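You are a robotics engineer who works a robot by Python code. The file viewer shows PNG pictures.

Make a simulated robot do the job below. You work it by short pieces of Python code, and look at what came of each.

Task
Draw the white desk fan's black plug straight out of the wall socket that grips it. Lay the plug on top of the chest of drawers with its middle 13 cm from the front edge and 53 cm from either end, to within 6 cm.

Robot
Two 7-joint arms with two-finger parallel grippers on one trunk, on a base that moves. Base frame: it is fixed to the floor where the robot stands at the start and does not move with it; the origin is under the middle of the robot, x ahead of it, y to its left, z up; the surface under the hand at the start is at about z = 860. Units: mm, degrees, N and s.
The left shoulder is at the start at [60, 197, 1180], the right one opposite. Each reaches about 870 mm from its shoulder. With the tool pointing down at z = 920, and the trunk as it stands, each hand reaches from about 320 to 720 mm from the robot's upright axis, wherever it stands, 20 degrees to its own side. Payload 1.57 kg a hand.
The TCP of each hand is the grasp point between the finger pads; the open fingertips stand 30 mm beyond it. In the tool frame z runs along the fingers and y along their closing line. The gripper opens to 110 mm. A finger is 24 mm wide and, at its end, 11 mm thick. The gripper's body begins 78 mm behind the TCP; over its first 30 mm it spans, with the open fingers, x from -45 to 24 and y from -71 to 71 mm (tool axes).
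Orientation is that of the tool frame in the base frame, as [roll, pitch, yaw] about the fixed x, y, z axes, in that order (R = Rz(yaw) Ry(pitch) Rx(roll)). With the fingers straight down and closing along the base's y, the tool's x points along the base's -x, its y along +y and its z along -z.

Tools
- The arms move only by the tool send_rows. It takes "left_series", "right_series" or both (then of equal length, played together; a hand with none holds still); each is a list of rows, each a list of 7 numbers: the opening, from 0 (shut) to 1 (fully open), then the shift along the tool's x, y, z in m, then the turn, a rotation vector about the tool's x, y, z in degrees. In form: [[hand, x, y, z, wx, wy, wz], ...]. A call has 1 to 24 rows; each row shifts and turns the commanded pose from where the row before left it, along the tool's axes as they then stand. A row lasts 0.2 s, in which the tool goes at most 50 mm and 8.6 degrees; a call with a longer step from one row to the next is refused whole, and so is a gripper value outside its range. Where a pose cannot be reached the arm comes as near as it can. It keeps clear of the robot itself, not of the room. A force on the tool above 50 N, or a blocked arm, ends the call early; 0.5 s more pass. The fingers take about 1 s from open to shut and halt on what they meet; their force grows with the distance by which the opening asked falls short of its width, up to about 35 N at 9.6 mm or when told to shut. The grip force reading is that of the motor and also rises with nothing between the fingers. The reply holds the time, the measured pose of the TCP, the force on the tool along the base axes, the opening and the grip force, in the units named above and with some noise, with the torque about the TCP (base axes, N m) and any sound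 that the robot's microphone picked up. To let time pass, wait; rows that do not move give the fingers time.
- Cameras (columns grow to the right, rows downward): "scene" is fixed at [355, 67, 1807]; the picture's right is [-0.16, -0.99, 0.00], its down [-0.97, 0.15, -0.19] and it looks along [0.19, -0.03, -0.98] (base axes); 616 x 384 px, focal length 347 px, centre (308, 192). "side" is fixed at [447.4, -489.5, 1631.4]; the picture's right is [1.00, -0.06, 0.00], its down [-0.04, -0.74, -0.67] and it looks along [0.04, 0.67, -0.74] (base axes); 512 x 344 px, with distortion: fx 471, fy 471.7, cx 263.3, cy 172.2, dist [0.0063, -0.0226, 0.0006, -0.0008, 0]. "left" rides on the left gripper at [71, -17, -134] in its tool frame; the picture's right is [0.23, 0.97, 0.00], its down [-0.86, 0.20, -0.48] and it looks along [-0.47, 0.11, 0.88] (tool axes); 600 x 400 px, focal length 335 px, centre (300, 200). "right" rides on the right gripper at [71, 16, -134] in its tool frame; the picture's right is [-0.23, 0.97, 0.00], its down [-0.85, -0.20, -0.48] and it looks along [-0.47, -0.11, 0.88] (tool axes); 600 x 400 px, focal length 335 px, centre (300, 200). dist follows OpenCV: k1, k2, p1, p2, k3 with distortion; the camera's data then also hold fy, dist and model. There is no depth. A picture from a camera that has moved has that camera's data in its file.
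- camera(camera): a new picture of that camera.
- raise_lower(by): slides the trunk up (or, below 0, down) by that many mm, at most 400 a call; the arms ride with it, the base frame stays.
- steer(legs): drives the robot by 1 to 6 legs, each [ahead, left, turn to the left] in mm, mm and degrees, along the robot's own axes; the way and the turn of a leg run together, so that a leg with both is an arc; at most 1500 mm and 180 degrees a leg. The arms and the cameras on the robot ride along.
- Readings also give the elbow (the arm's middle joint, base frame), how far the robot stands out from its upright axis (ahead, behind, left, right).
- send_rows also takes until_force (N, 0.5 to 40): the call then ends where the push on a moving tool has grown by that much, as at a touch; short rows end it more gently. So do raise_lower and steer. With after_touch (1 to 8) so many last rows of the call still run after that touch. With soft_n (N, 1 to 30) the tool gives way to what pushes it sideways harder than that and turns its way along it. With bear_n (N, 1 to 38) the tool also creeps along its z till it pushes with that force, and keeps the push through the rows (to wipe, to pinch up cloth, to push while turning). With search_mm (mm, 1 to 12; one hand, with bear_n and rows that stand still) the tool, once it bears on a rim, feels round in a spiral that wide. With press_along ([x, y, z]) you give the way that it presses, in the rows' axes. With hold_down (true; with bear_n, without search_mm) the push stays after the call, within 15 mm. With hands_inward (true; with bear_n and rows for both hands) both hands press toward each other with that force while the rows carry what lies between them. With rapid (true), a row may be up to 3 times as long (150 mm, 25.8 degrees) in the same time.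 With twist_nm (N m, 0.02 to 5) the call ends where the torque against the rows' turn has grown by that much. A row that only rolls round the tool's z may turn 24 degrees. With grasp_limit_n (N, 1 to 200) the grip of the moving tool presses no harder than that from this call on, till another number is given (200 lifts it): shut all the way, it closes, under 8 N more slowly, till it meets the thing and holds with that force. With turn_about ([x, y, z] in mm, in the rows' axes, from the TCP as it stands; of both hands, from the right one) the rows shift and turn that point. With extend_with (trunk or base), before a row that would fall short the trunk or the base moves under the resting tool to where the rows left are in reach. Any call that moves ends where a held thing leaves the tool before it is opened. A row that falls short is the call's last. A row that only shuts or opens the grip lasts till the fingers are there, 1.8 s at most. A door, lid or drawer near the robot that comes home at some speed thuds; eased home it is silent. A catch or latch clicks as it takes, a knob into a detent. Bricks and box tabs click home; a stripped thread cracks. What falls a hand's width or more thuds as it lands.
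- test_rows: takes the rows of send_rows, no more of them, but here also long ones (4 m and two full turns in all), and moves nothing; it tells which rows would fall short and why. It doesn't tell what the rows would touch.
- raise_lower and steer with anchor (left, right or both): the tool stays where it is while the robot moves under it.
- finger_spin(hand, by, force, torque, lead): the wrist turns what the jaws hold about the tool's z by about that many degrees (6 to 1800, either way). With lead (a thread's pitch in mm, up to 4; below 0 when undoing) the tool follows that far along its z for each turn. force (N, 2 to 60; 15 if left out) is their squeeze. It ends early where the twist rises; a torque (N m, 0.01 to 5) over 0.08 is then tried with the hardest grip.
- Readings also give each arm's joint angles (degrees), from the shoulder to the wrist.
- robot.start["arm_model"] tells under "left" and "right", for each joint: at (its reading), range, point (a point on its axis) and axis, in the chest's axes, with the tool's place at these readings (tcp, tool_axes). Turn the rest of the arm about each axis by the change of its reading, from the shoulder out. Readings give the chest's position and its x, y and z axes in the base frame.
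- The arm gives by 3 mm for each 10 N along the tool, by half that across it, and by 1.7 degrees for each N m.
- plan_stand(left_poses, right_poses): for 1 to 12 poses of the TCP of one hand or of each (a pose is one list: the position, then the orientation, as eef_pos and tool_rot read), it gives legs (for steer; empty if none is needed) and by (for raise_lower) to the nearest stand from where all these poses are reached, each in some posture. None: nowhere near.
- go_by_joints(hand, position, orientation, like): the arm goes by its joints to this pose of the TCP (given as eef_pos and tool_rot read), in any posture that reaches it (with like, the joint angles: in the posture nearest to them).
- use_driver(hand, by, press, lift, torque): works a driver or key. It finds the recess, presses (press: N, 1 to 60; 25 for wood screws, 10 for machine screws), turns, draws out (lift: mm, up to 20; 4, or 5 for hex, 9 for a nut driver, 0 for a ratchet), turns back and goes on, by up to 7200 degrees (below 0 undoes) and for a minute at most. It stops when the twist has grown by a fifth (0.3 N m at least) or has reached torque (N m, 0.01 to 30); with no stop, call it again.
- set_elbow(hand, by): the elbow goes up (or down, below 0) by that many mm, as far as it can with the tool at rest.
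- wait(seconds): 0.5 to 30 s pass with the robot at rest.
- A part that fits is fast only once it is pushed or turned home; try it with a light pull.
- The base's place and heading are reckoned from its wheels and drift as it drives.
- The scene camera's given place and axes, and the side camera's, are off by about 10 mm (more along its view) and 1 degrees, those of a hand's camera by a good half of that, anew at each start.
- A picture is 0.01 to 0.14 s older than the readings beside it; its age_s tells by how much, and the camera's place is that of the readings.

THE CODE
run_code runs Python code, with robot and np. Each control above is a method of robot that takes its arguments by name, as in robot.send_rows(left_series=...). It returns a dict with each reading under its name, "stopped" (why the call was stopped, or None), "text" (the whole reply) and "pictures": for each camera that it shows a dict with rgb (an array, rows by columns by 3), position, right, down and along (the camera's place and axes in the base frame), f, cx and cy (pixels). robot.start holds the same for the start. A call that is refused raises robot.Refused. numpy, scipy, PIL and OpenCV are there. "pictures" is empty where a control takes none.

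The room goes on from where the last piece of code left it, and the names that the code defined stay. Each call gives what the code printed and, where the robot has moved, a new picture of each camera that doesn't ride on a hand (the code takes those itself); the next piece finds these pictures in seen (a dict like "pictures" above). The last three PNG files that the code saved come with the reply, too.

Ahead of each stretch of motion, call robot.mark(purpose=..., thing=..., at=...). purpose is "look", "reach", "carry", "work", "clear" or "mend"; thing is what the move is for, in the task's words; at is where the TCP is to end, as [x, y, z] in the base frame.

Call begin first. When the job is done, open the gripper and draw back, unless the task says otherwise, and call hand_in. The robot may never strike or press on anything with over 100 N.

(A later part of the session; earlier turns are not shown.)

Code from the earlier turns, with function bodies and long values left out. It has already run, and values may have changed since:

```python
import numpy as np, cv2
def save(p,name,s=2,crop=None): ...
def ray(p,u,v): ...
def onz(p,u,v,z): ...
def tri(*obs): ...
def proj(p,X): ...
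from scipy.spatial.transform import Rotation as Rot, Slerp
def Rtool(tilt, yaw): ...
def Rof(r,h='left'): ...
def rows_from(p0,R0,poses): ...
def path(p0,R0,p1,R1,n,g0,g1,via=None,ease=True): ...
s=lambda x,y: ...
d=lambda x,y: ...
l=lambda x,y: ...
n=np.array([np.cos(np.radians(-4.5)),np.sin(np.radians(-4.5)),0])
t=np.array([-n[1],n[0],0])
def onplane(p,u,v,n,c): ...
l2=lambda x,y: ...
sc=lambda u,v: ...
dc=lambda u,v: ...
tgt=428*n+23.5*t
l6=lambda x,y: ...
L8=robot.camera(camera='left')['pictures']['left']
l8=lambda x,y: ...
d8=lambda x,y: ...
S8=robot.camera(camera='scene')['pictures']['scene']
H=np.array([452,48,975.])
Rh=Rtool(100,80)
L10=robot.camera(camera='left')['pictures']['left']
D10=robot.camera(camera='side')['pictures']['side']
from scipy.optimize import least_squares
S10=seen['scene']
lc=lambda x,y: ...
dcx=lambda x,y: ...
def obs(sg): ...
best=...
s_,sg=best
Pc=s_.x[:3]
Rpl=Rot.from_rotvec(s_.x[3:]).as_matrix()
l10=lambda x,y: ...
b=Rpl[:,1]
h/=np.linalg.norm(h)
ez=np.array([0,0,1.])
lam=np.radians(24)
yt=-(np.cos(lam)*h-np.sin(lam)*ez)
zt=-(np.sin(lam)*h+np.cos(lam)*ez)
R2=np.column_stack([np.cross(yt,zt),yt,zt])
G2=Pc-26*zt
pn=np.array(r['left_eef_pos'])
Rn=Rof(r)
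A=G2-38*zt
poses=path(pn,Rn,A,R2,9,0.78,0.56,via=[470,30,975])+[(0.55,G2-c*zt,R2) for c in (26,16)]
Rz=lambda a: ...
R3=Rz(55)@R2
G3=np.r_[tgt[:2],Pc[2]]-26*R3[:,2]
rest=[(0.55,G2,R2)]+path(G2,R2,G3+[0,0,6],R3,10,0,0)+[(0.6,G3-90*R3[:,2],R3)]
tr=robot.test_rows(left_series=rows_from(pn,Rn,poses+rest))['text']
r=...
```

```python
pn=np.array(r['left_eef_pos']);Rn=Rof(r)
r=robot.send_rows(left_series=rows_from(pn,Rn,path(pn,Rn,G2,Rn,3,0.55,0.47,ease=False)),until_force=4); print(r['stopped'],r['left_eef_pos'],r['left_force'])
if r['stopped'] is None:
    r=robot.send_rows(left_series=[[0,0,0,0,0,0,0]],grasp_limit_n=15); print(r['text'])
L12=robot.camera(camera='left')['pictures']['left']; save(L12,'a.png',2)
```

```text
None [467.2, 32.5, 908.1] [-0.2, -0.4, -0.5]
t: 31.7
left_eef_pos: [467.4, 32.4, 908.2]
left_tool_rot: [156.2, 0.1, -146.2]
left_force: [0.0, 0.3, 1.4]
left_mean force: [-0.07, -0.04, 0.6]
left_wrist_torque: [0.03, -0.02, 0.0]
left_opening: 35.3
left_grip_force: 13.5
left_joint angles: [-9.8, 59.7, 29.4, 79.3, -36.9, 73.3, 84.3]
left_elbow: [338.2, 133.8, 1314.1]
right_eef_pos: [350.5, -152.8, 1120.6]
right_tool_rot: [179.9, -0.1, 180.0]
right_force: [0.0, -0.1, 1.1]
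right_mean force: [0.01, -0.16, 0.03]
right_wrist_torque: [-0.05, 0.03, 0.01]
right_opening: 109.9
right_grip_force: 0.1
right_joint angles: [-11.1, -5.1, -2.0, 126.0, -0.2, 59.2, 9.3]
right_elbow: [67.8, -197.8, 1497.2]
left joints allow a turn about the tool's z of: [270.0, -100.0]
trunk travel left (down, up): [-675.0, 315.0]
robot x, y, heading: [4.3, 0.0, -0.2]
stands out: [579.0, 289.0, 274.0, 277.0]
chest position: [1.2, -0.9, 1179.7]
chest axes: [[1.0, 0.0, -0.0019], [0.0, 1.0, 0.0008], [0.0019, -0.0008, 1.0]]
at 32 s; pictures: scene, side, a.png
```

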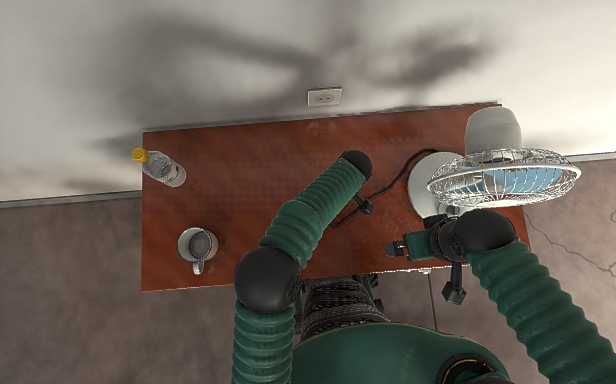

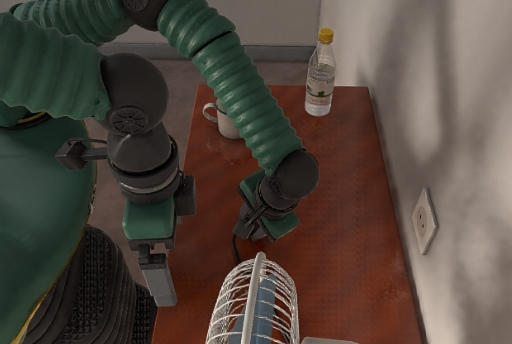

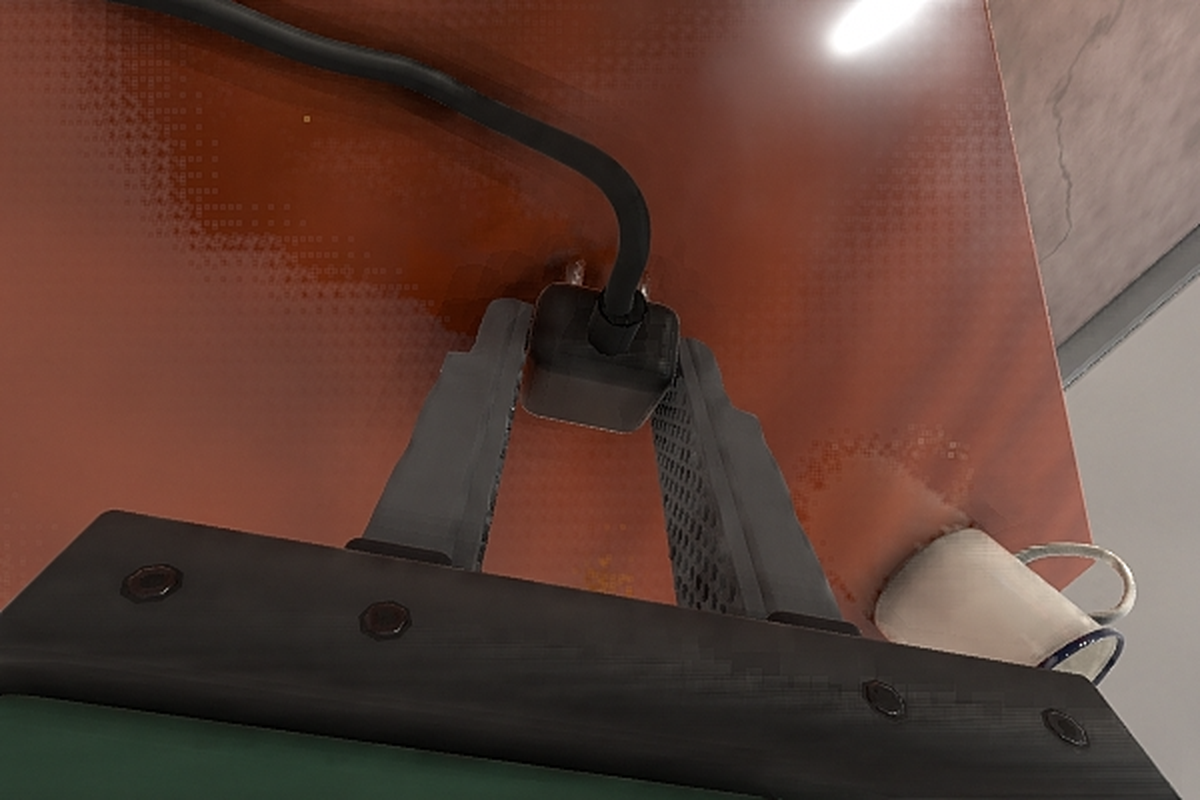

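```python
pn=np.array(r['left_eef_pos']);Rn=Rof(r)
off=Rn.T@(Pc-pn); aim=np.r_[tgt[:2]+[3,-5],Pc[2]]
poses=[];N=12
for i in range(1,N+1):
    u=i/N; e=3*u*u-2*u**3; a=55*(0.5*(1-(1-u)**2)+0.5*e)
    Rk=Rz(a)@Rn; c=Pc+(aim-Pc)*e+[0,0,14*np.sin(np.pi*u)*(1-0.3*u)+5*u]
    poses.append((0,c-Rk@off,Rk))
robot.mark(purpose='mend',thing="the fan's black plug",at=(poses[-1][1]-[0,0,5]).round().tolist())
r=robot.send_rows(left_series=rows_from(pn,Rn,poses)); print(r['text'])
L13=robot.camera(camera='left')['pictures']['left']; save(L13,'a.png',2)
S13=robot.camera(camera='scene')['pictures']['scene']; save(S13,'b.png',7,(300,125,450,260))
```

```text
t: 34.5
left_eef_pos: [442.4, -14.2, 913.2]
left_tool_rot: [155.9, 0.2, -91.8]
left_force: [-1.3, 0.9, 1.4]
left_wrist_torque: [-0.05, 0.04, -0.05]
left_opening: 35.3
left_grip_force: 13.1
left_joint angles: [-7.4, 58.9, 27.0, 78.0, -14.0, 69.7, 122.7]
left_elbow: [337.3, 144.9, 1311.8]
right_eef_pos: [350.4, -152.4, 1120.7]
right_tool_rot: [180.0, -0.1, 180.0]
right_force: [-0.4, 0.4, 0.3]
right_wrist_torque: [0.03, -0.01, -0.02]
right_opening: 109.9
right_grip_force: 0.0
right_joint angles: [-11.1, -5.3, -2.0, 125.7, -0.2, 59.6, 9.3]
right_elbow: [66.9, -197.4, 1490.2]
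left joints allow a turn about the tool's z of: [320.0, -60.0]
trunk travel left (down, up): [-675.0, 315.0]
robot x, y, heading: [4.3, 0.0, -0.2]
stands out: [603.0, 289.0, 272.0, 276.0]
chest position: [2.4, -0.8, 1177.4]
chest axes: [[1.0, 0.0, -0.0018], [0.0, 1.0, 0.0003], [0.0018, -0.0003, 1.0]]
at 34 s; pictures: scene, side, a.png, b.png
```

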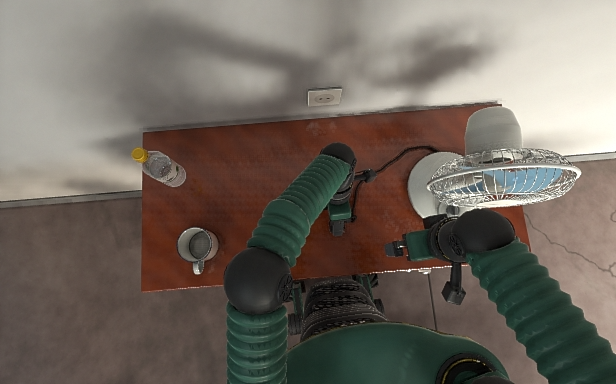

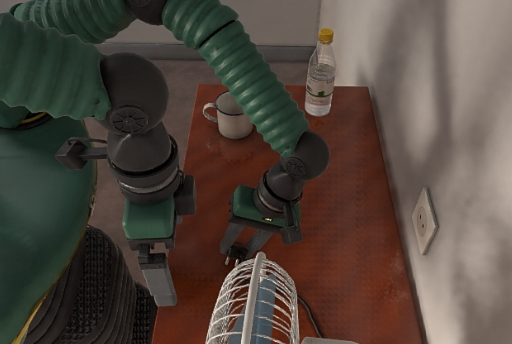

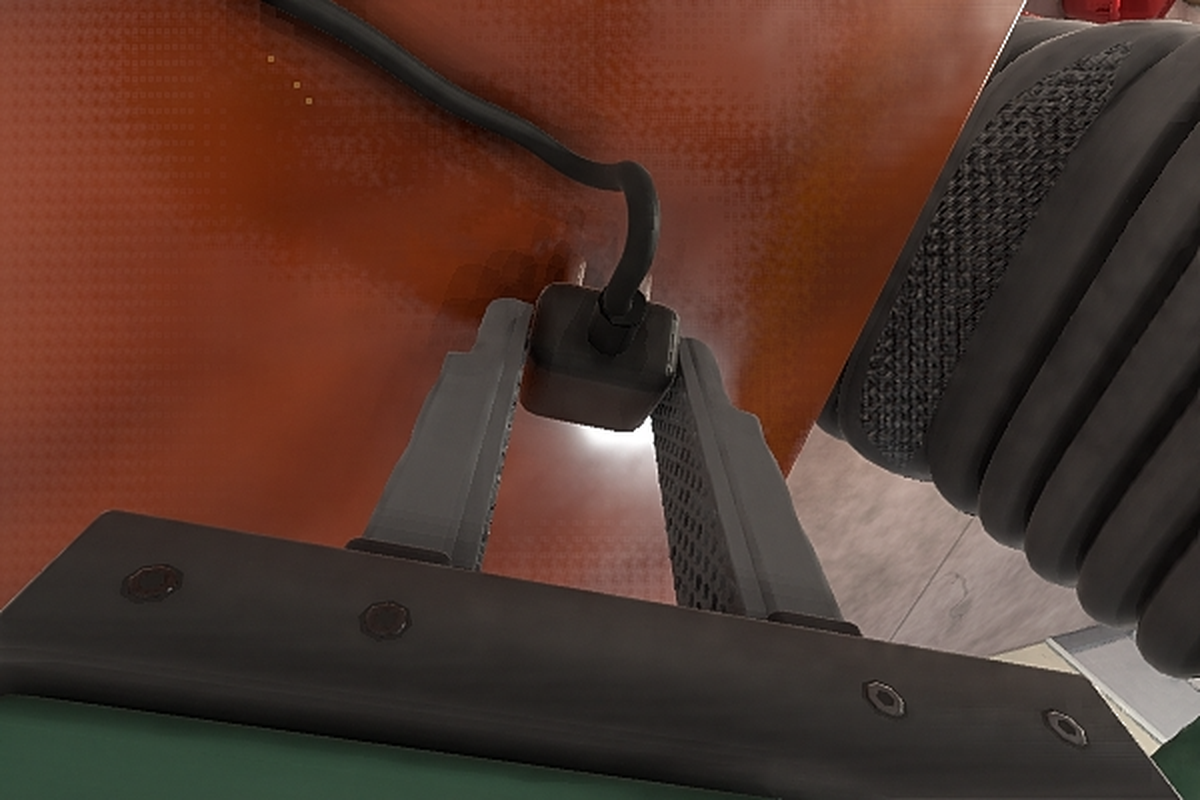

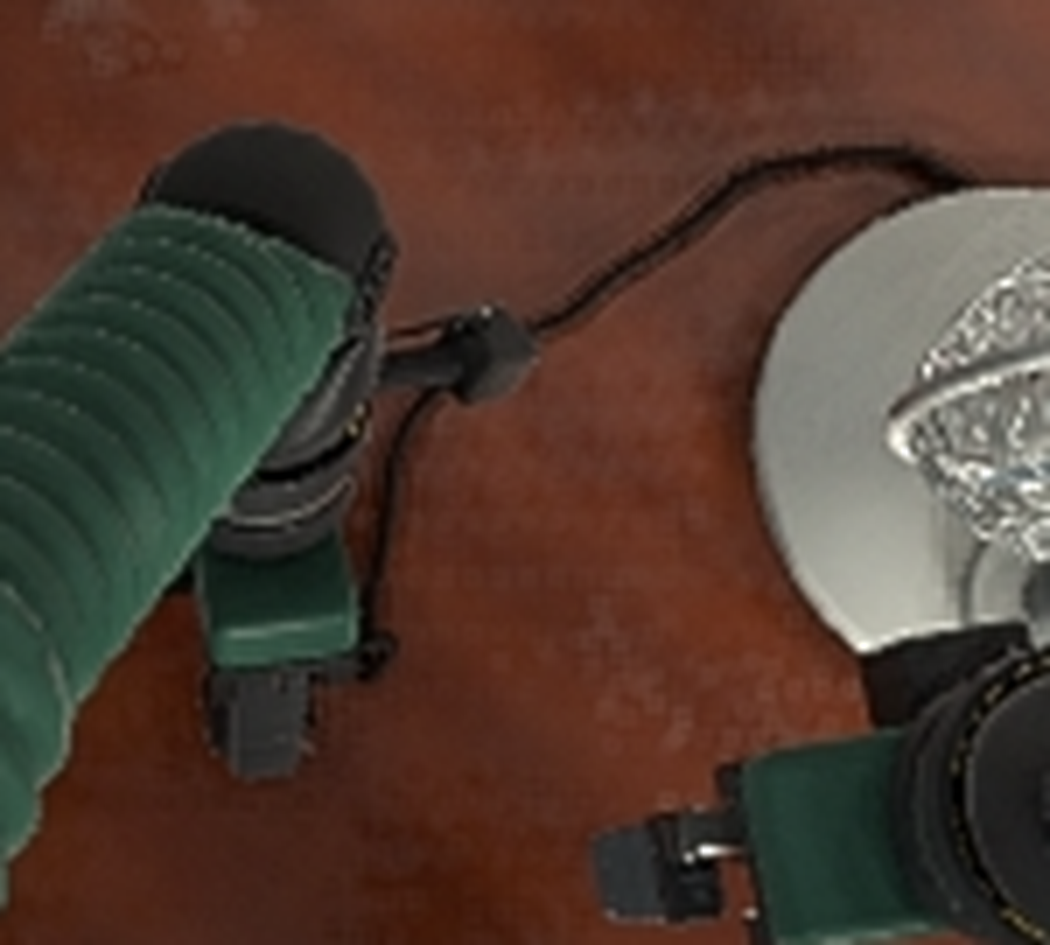

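```python
pn=np.array(r['left_eef_pos']);Rn=Rof(r)
poses=[(0,pn-[0,0,c],Rn) for c in np.arange(1.5,12,1.5)]
r=robot.send_rows(left_series=rows_from(pn,Rn,poses),until_force=2.5); print(r['stopped'],r['left_eef_pos'],r['left_force'])
w=robot.wait(seconds=0.6); print(w['left_eef_pos'],w['left_mean force'],w['left_wrist_torque'])
L14=robot.camera(camera='left')['pictures']['left']; save(L14,'a.png',2)
D14=robot.camera(camera='side')['pictures']['side']; save(D14,'b.png',10,(195,205,290,300))
```

```text
stopped in row 5 (left hand): the force on the tool changed by as much as was asked; the commanded pose now lies on the row's line, as far along as the tool got [442.8, -14.2, 910.6] [-1.3, 1.2, 2.5]
[442.8, -14.2, 910.6] [-0.85, 0.75, 1.69] [-0.04, 0.0, -0.06]
at 37 s; pictures: scene, side, a.png, b.png
```

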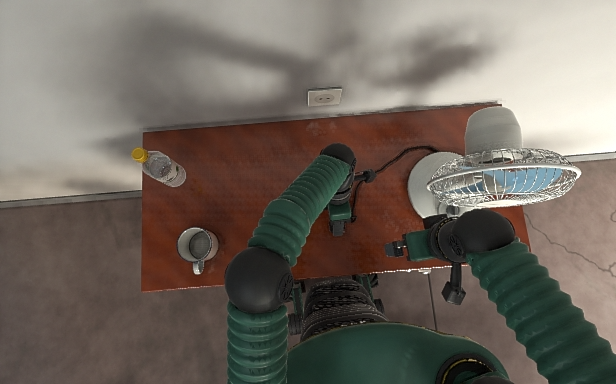

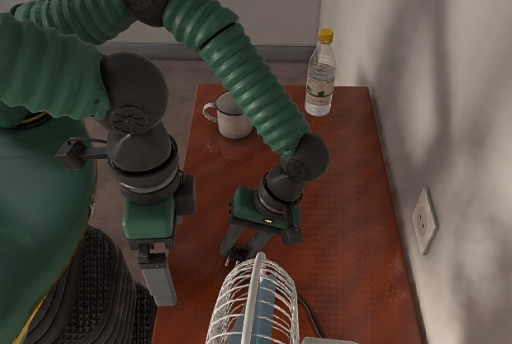

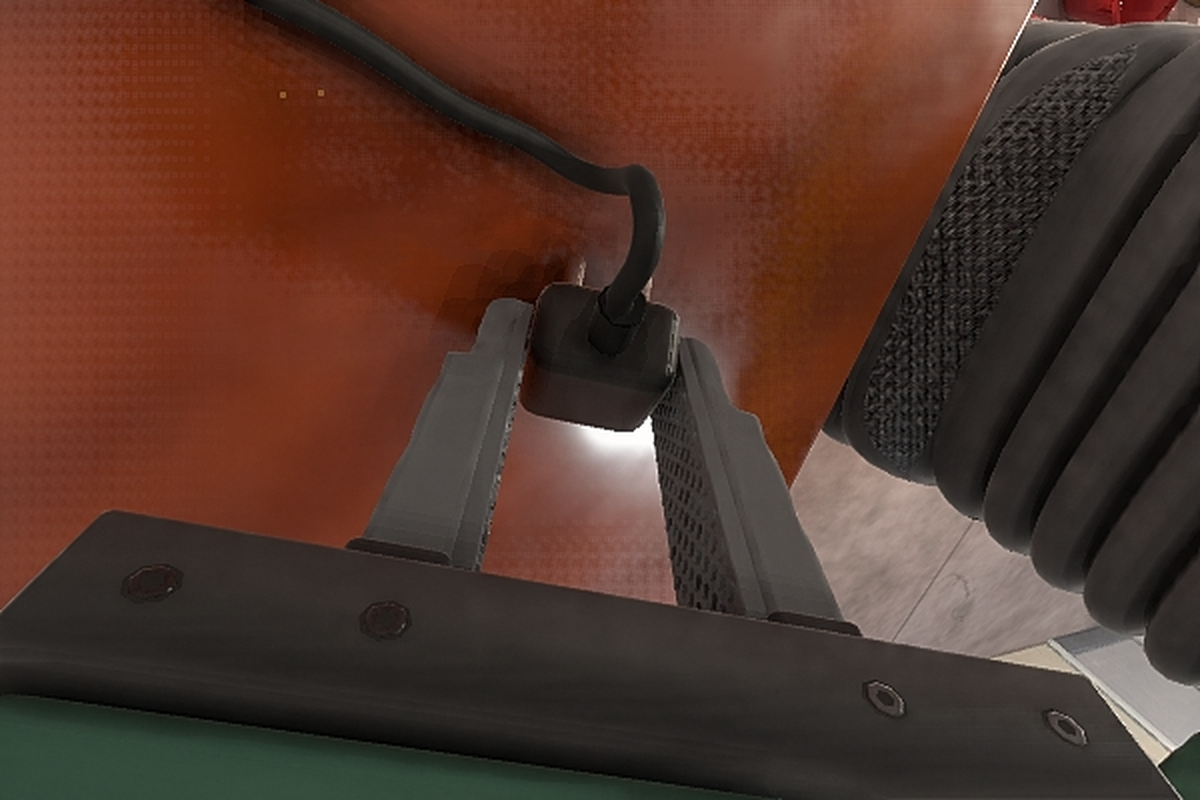

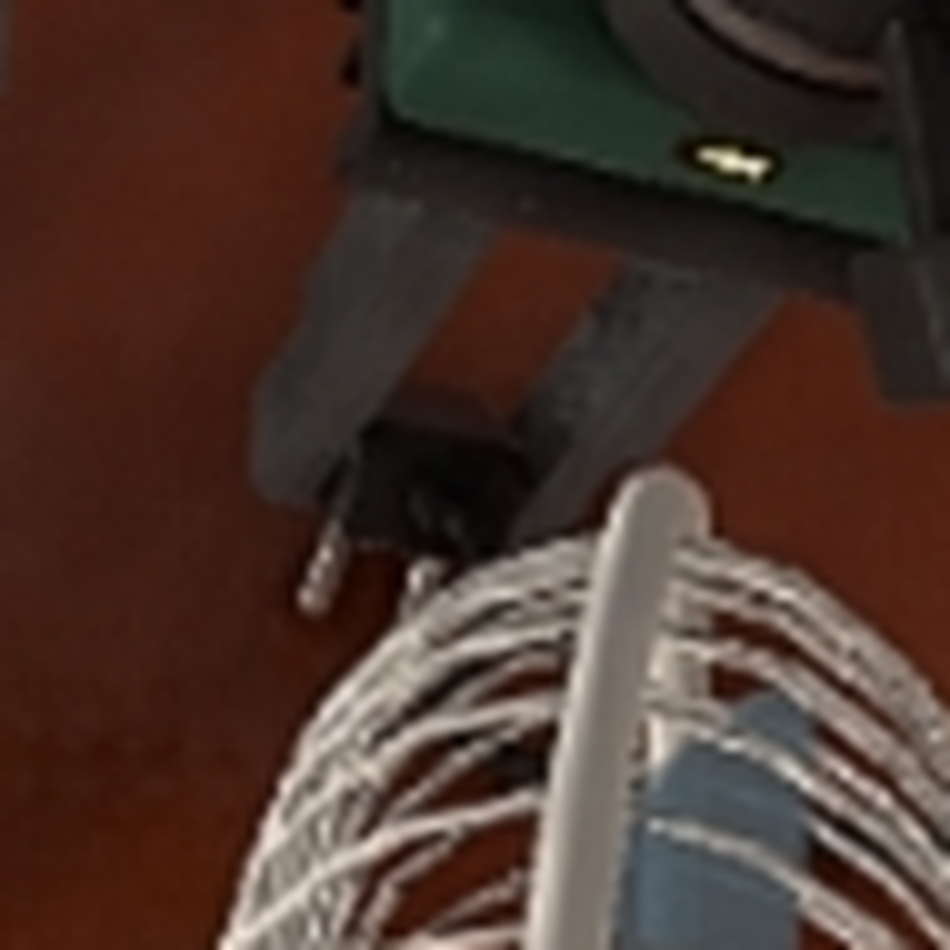

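```python
pn=np.array(w['left_eef_pos']);Rn=Rof(w)
Q=pn+np.array([-9,9,-0.5])
poses=path(pn,Rn,Q,Rn,4,0,0)+[(0,Q,Rn)]*5
robot.mark(purpose='mend',thing="the fan's black plug",at=Q.round().tolist())
r=robot.send_rows(left_series=rows_from(pn,Rn,poses)); print(r['stopped'],r['left_eef_pos'],r['left_force'],r.get('left_mean force'),r['left_wrist_torque'])
L15=robot.camera(camera='left')['pictures']['left']; save(L15,'a.png',2)
S15=robot.camera(camera='scene')['pictures']['scene']; save(S15,'b.png',7,(300,125,450,260))
```

```text
None [433.6, -5.6, 909.5] [-0.8, 0.9, 1.2] [-0.36, 0.54, 1.25] [-0.06, -0.01, -0.03]
at 38 s; pictures: scene, side, a.png, b.png
```

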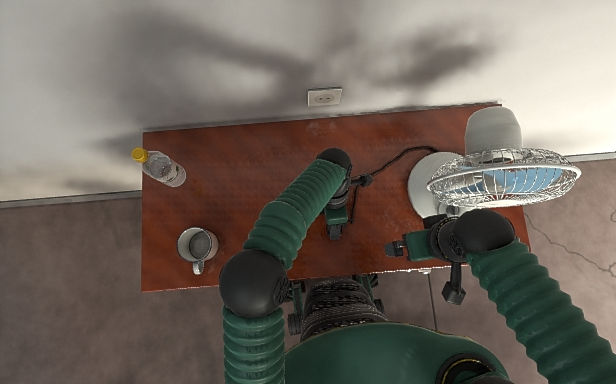

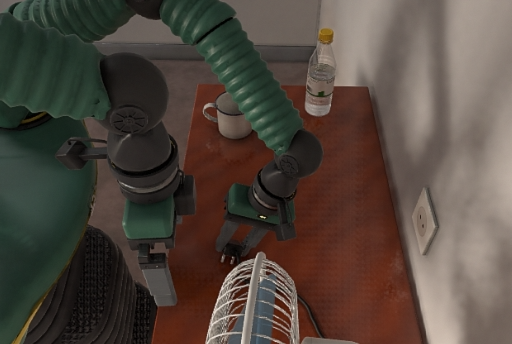

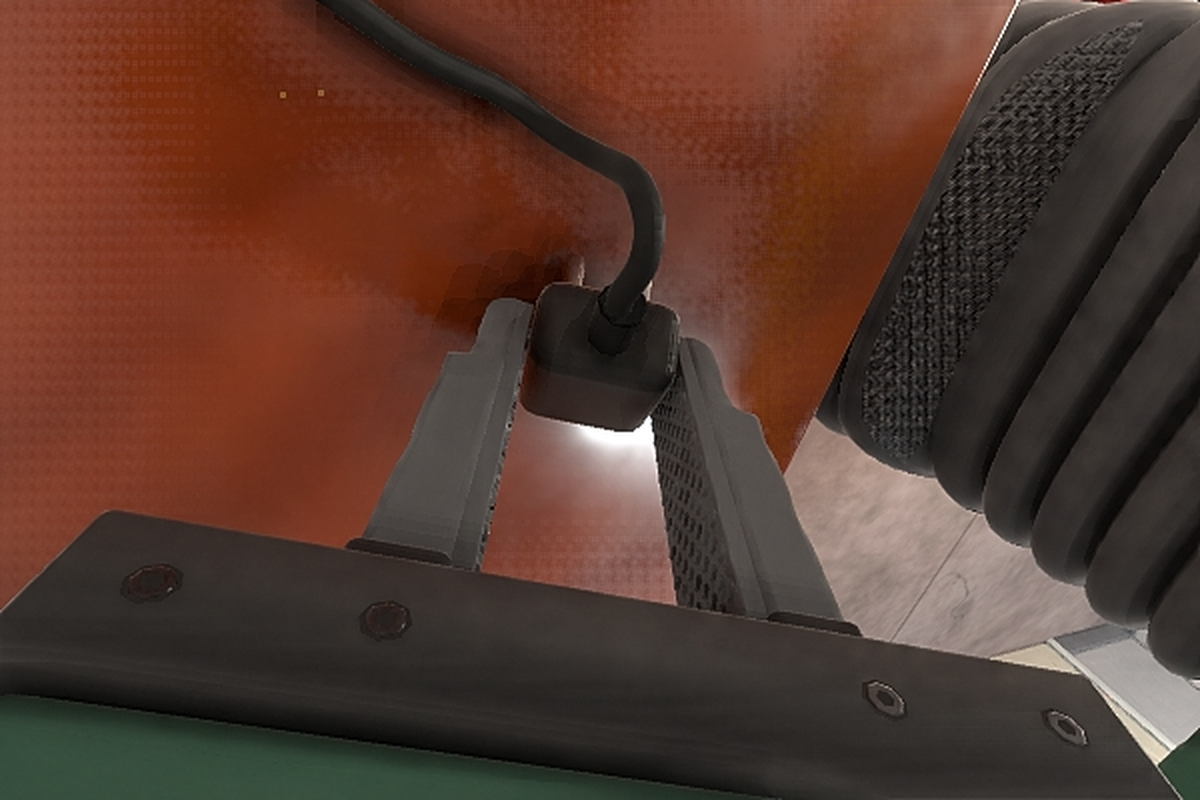

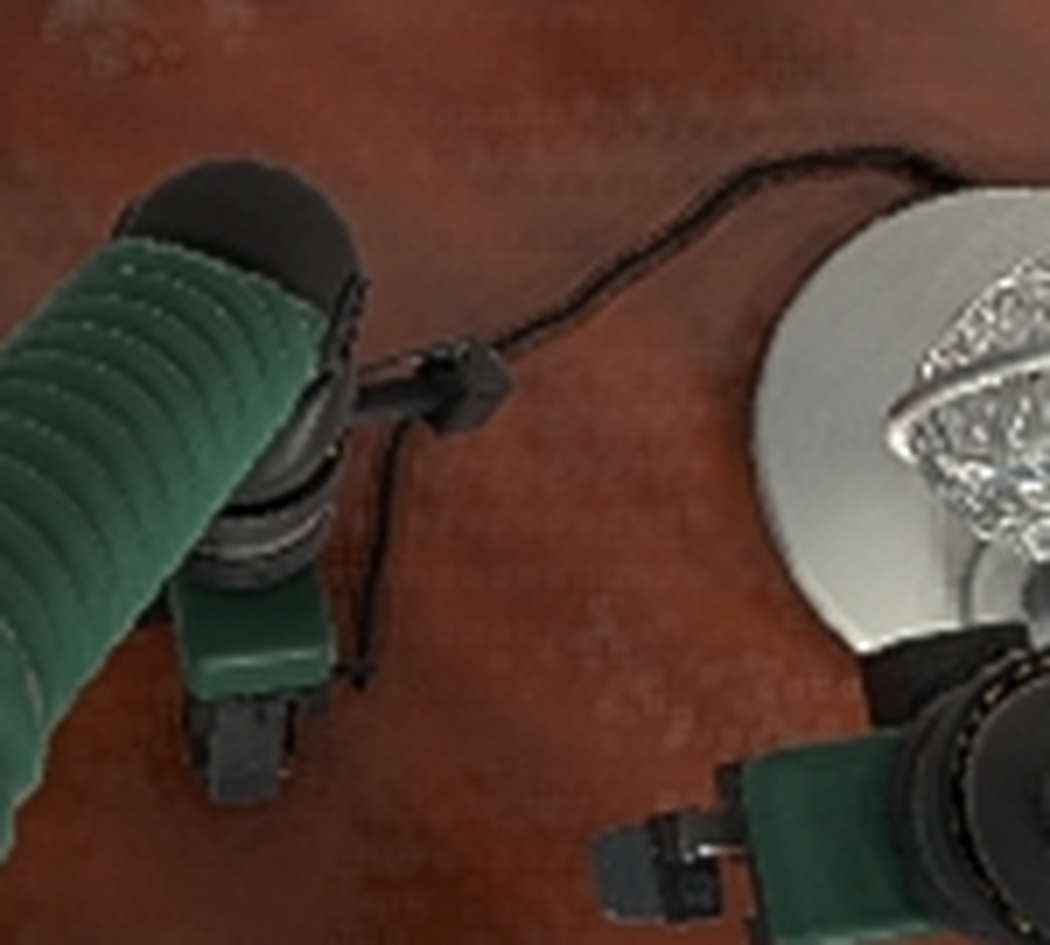

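```python
r=robot.send_rows(left_series=[[0,0,0,0,0,0,0]]*7,grasp_limit_n=1.2); print(r['stopped'],r['left_eef_pos'],r['left_force'],r.get('left_mean force'),r['left_wrist_torque'],r['left_opening'],r['left_grip_force'])
L16=robot.camera(camera='left')['pictures']['left']; save(L16,'a.png',2)
D16=robot.camera(camera='side')['pictures']['side']; save(D16,'b.png',10,(195,205,290,300))
```

```text
None [434.0, -6.0, 909.4] [-0.5, 0.6, 0.5] [-0.81, 0.61, 1.0] [-0.09, 0.0, -0.01] 36.1 3.2
at 40 s; pictures: scene, side, a.png, b.png
```

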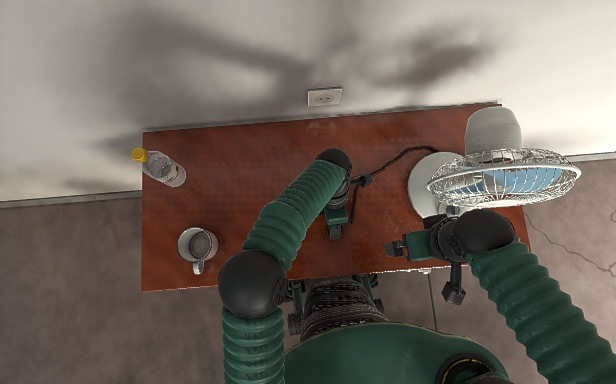

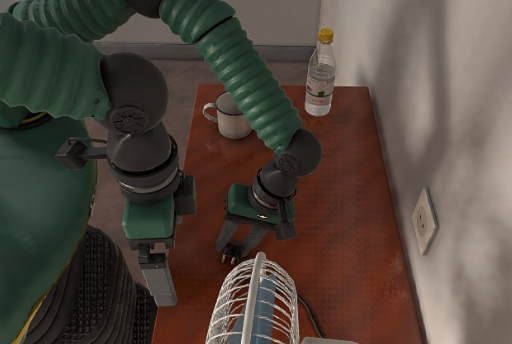

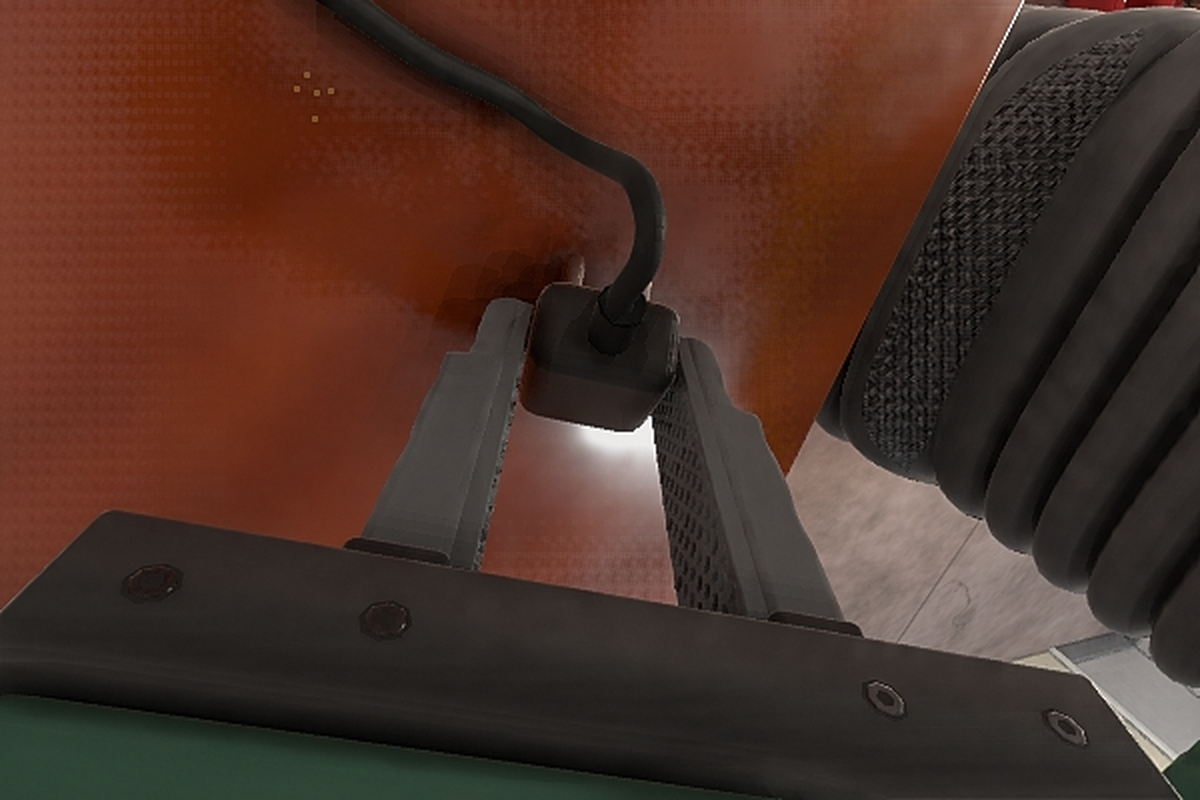

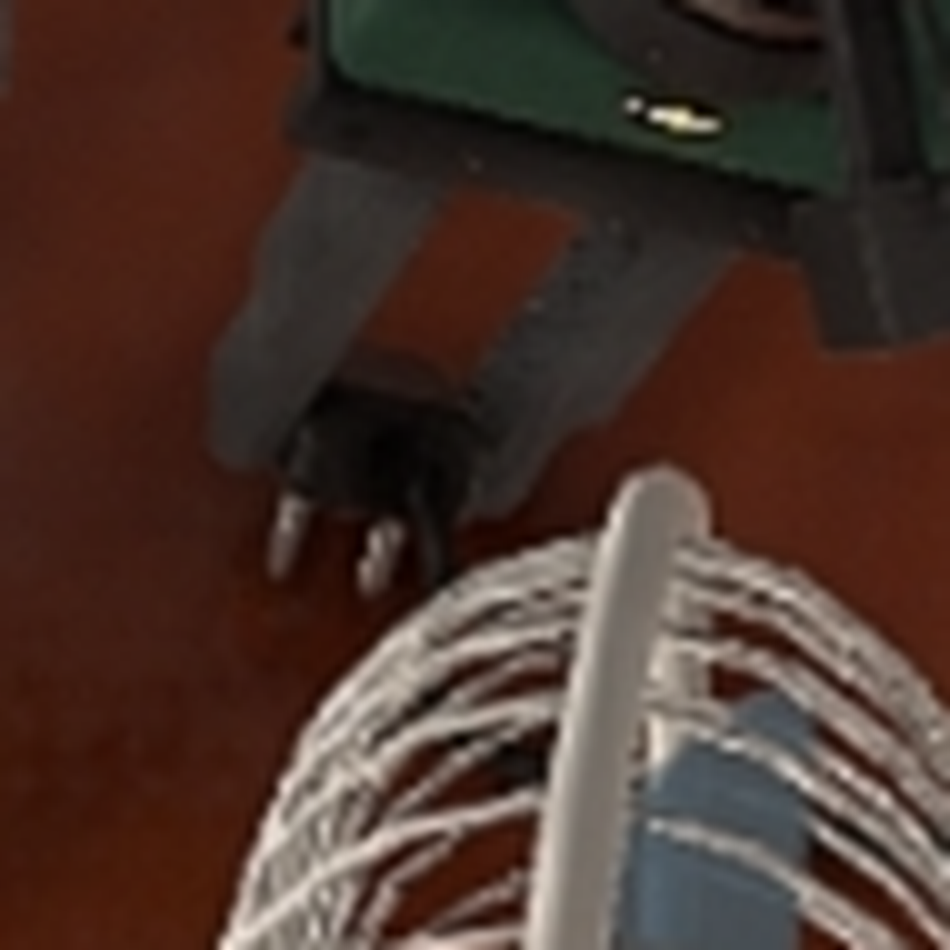

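```python
F=[];M=[]
for i in range(30):
    q=robot.test_rows(left_series=[[0,0,0,0,0,0,0]]) if False else robot.camera(camera='left')
    if 'left_force' in q: F.append(q['left_force']);M.append(q['left_wrist_torque'])
    else: print(q.keys()); break
if F: print(q['t'],np.mean(F,0).round(2),np.std(F,0).round(2),np.mean(M,0).round(3),np.std(M,0).round(3))
```

```text
dict_keys(['stopped', 'text', 'taken', 'pictures'])
at 40 s; pictures: none, as the robot has not moved
```

```python
pn=np.array(r['left_eef_pos']);Rn=Rof(r)
c0=pn+Rn@off; ax=np.array([-0.92,0,-0.39])
poses=[]
for u in (0.15,0.4,0.7,0.9,1.0):
    Rk=Rot.from_rotvec(ax*np.radians(20*u)).as_matrix()@Rn
    poses.append((0,c0-Rk@off,Rk))
poses+= [poses[-1]]*6
rows=rows_from(pn,Rn,poses)
tr=robot.test_rows(left_series=rows)['text']; print(c0,tr)
if 'every row' in tr:
    robot.mark(purpose='mend',thing="the fan's black plug",at=poses[-1][1].round().tolist())
    r=robot.send_rows(left_series=rows,grasp_limit_n=5); print(r['stopped'],r['left_eef_pos'],r['left_force'],r.get('left_mean force'),r['left_wrist_torque'],r['left_opening'],r['left_grip_force'])
    L17=robot.camera(camera='left')['pictures']['left']; save(L17,'a.png',2)
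    D17=robot.camera(camera='side')['pictures']['side']; save(D17,'b.png',10,(195,205,290,300))
    S17=robot.camera(camera='scene')['pictures']['scene']; save(S17,'c.png',7,(300,125,450,260))
```

```text
[422.18467037  -5.83447998 885.64873   ] every row is in reach
None [433.3, 1.3, 909.3] [0.7, 0.7, 0.8] [-0.11, 0.62, 1.31] [0.01, 0.03, -0.05] 36.1 3.6
at 42 s; pictures: scene, side, a.png, b.png, c.png
```

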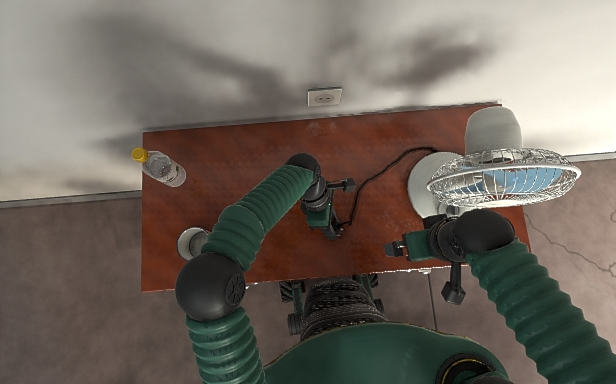

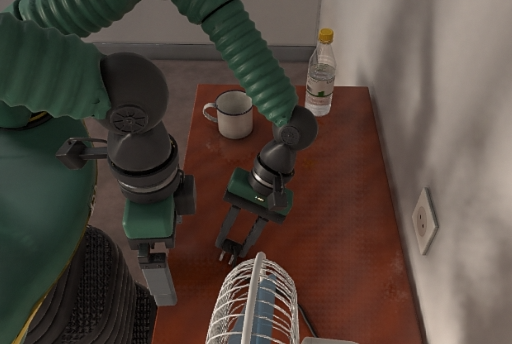

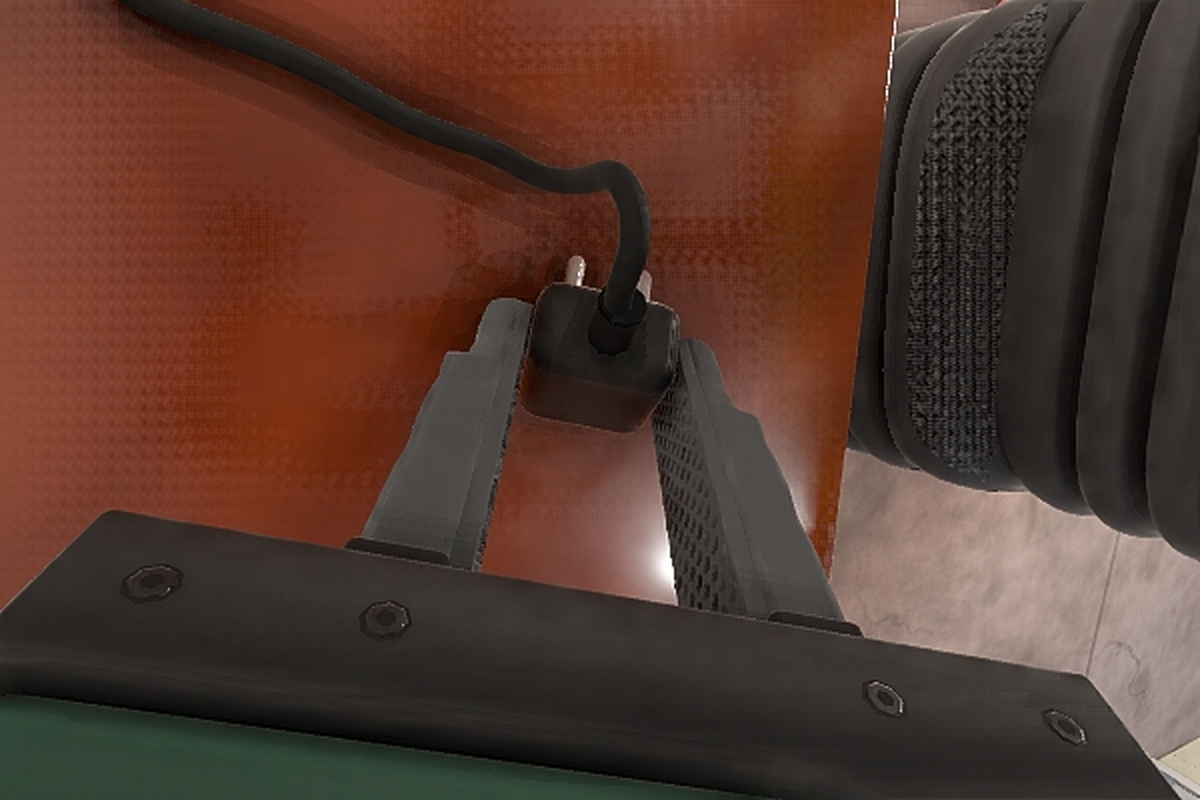

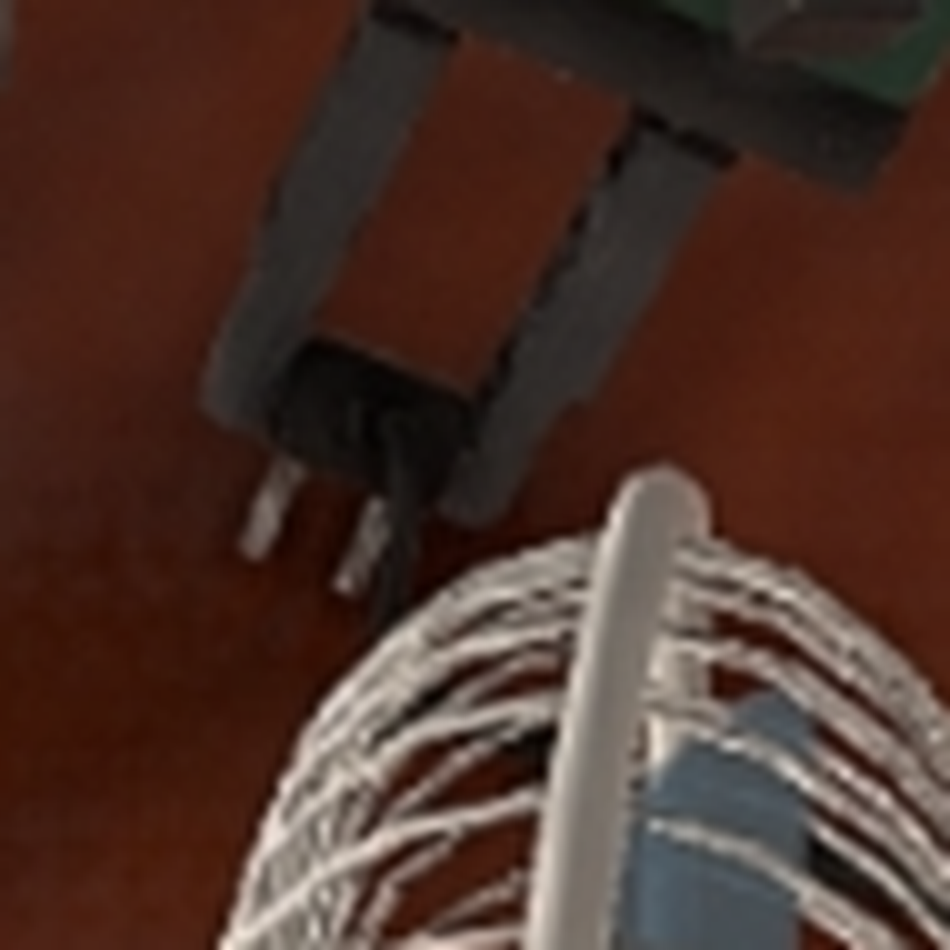

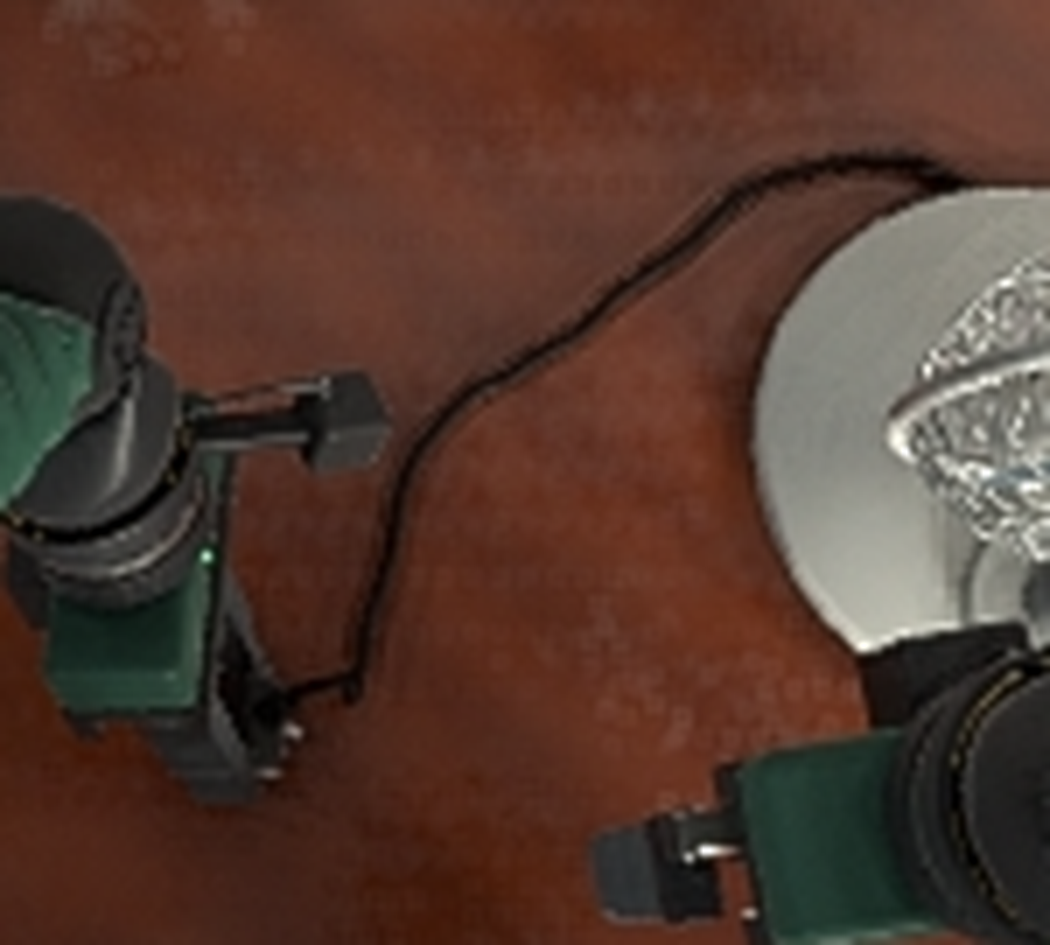

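```python
pn=np.array(r['left_eef_pos']);Rn=Rof(r)
back=pn-110*Rn[:,2]+[0,0,30]
robot.mark(purpose='clear',thing="the fan's black plug",at=back.round().tolist())
r=robot.send_rows(left_series=[[g,0,0,0,0,0,0] for g in (0.36,0.36,0.36,0.39,0.42,0.46,0.50,0.54)]); print(r['stopped'],r['left_eef_pos'],r['left_force'],r.get('left_mean force'),r['left_opening'],r['text'][-120:])
L18=robot.camera(camera='left')['pictures']['left']; save(L18,'a.png',2)
D18=robot.camera(camera='side')['pictures']['side']; save(D18,'b.png',10,(195,205,290,300))
S18=robot.camera(camera='scene')['pictures']['scene']; save(S18,'c.png',7,(300,125,450,260))
```

```text
None [433.4, 2.6, 908.0] [-0.1, -0.7, 0.9] [-0.29, 0.11, 0.46] 59.5 , 276.0]
chest position: [2.7, -0.7, 1177.4]
chest axes: [[1.0, 0.0, -0.002], [0.0, 1.0, 0.0002], [0.002, -0.0002, 1.0]]
at 44 s; pictures: scene, side, a.png, b.png, c.png
```

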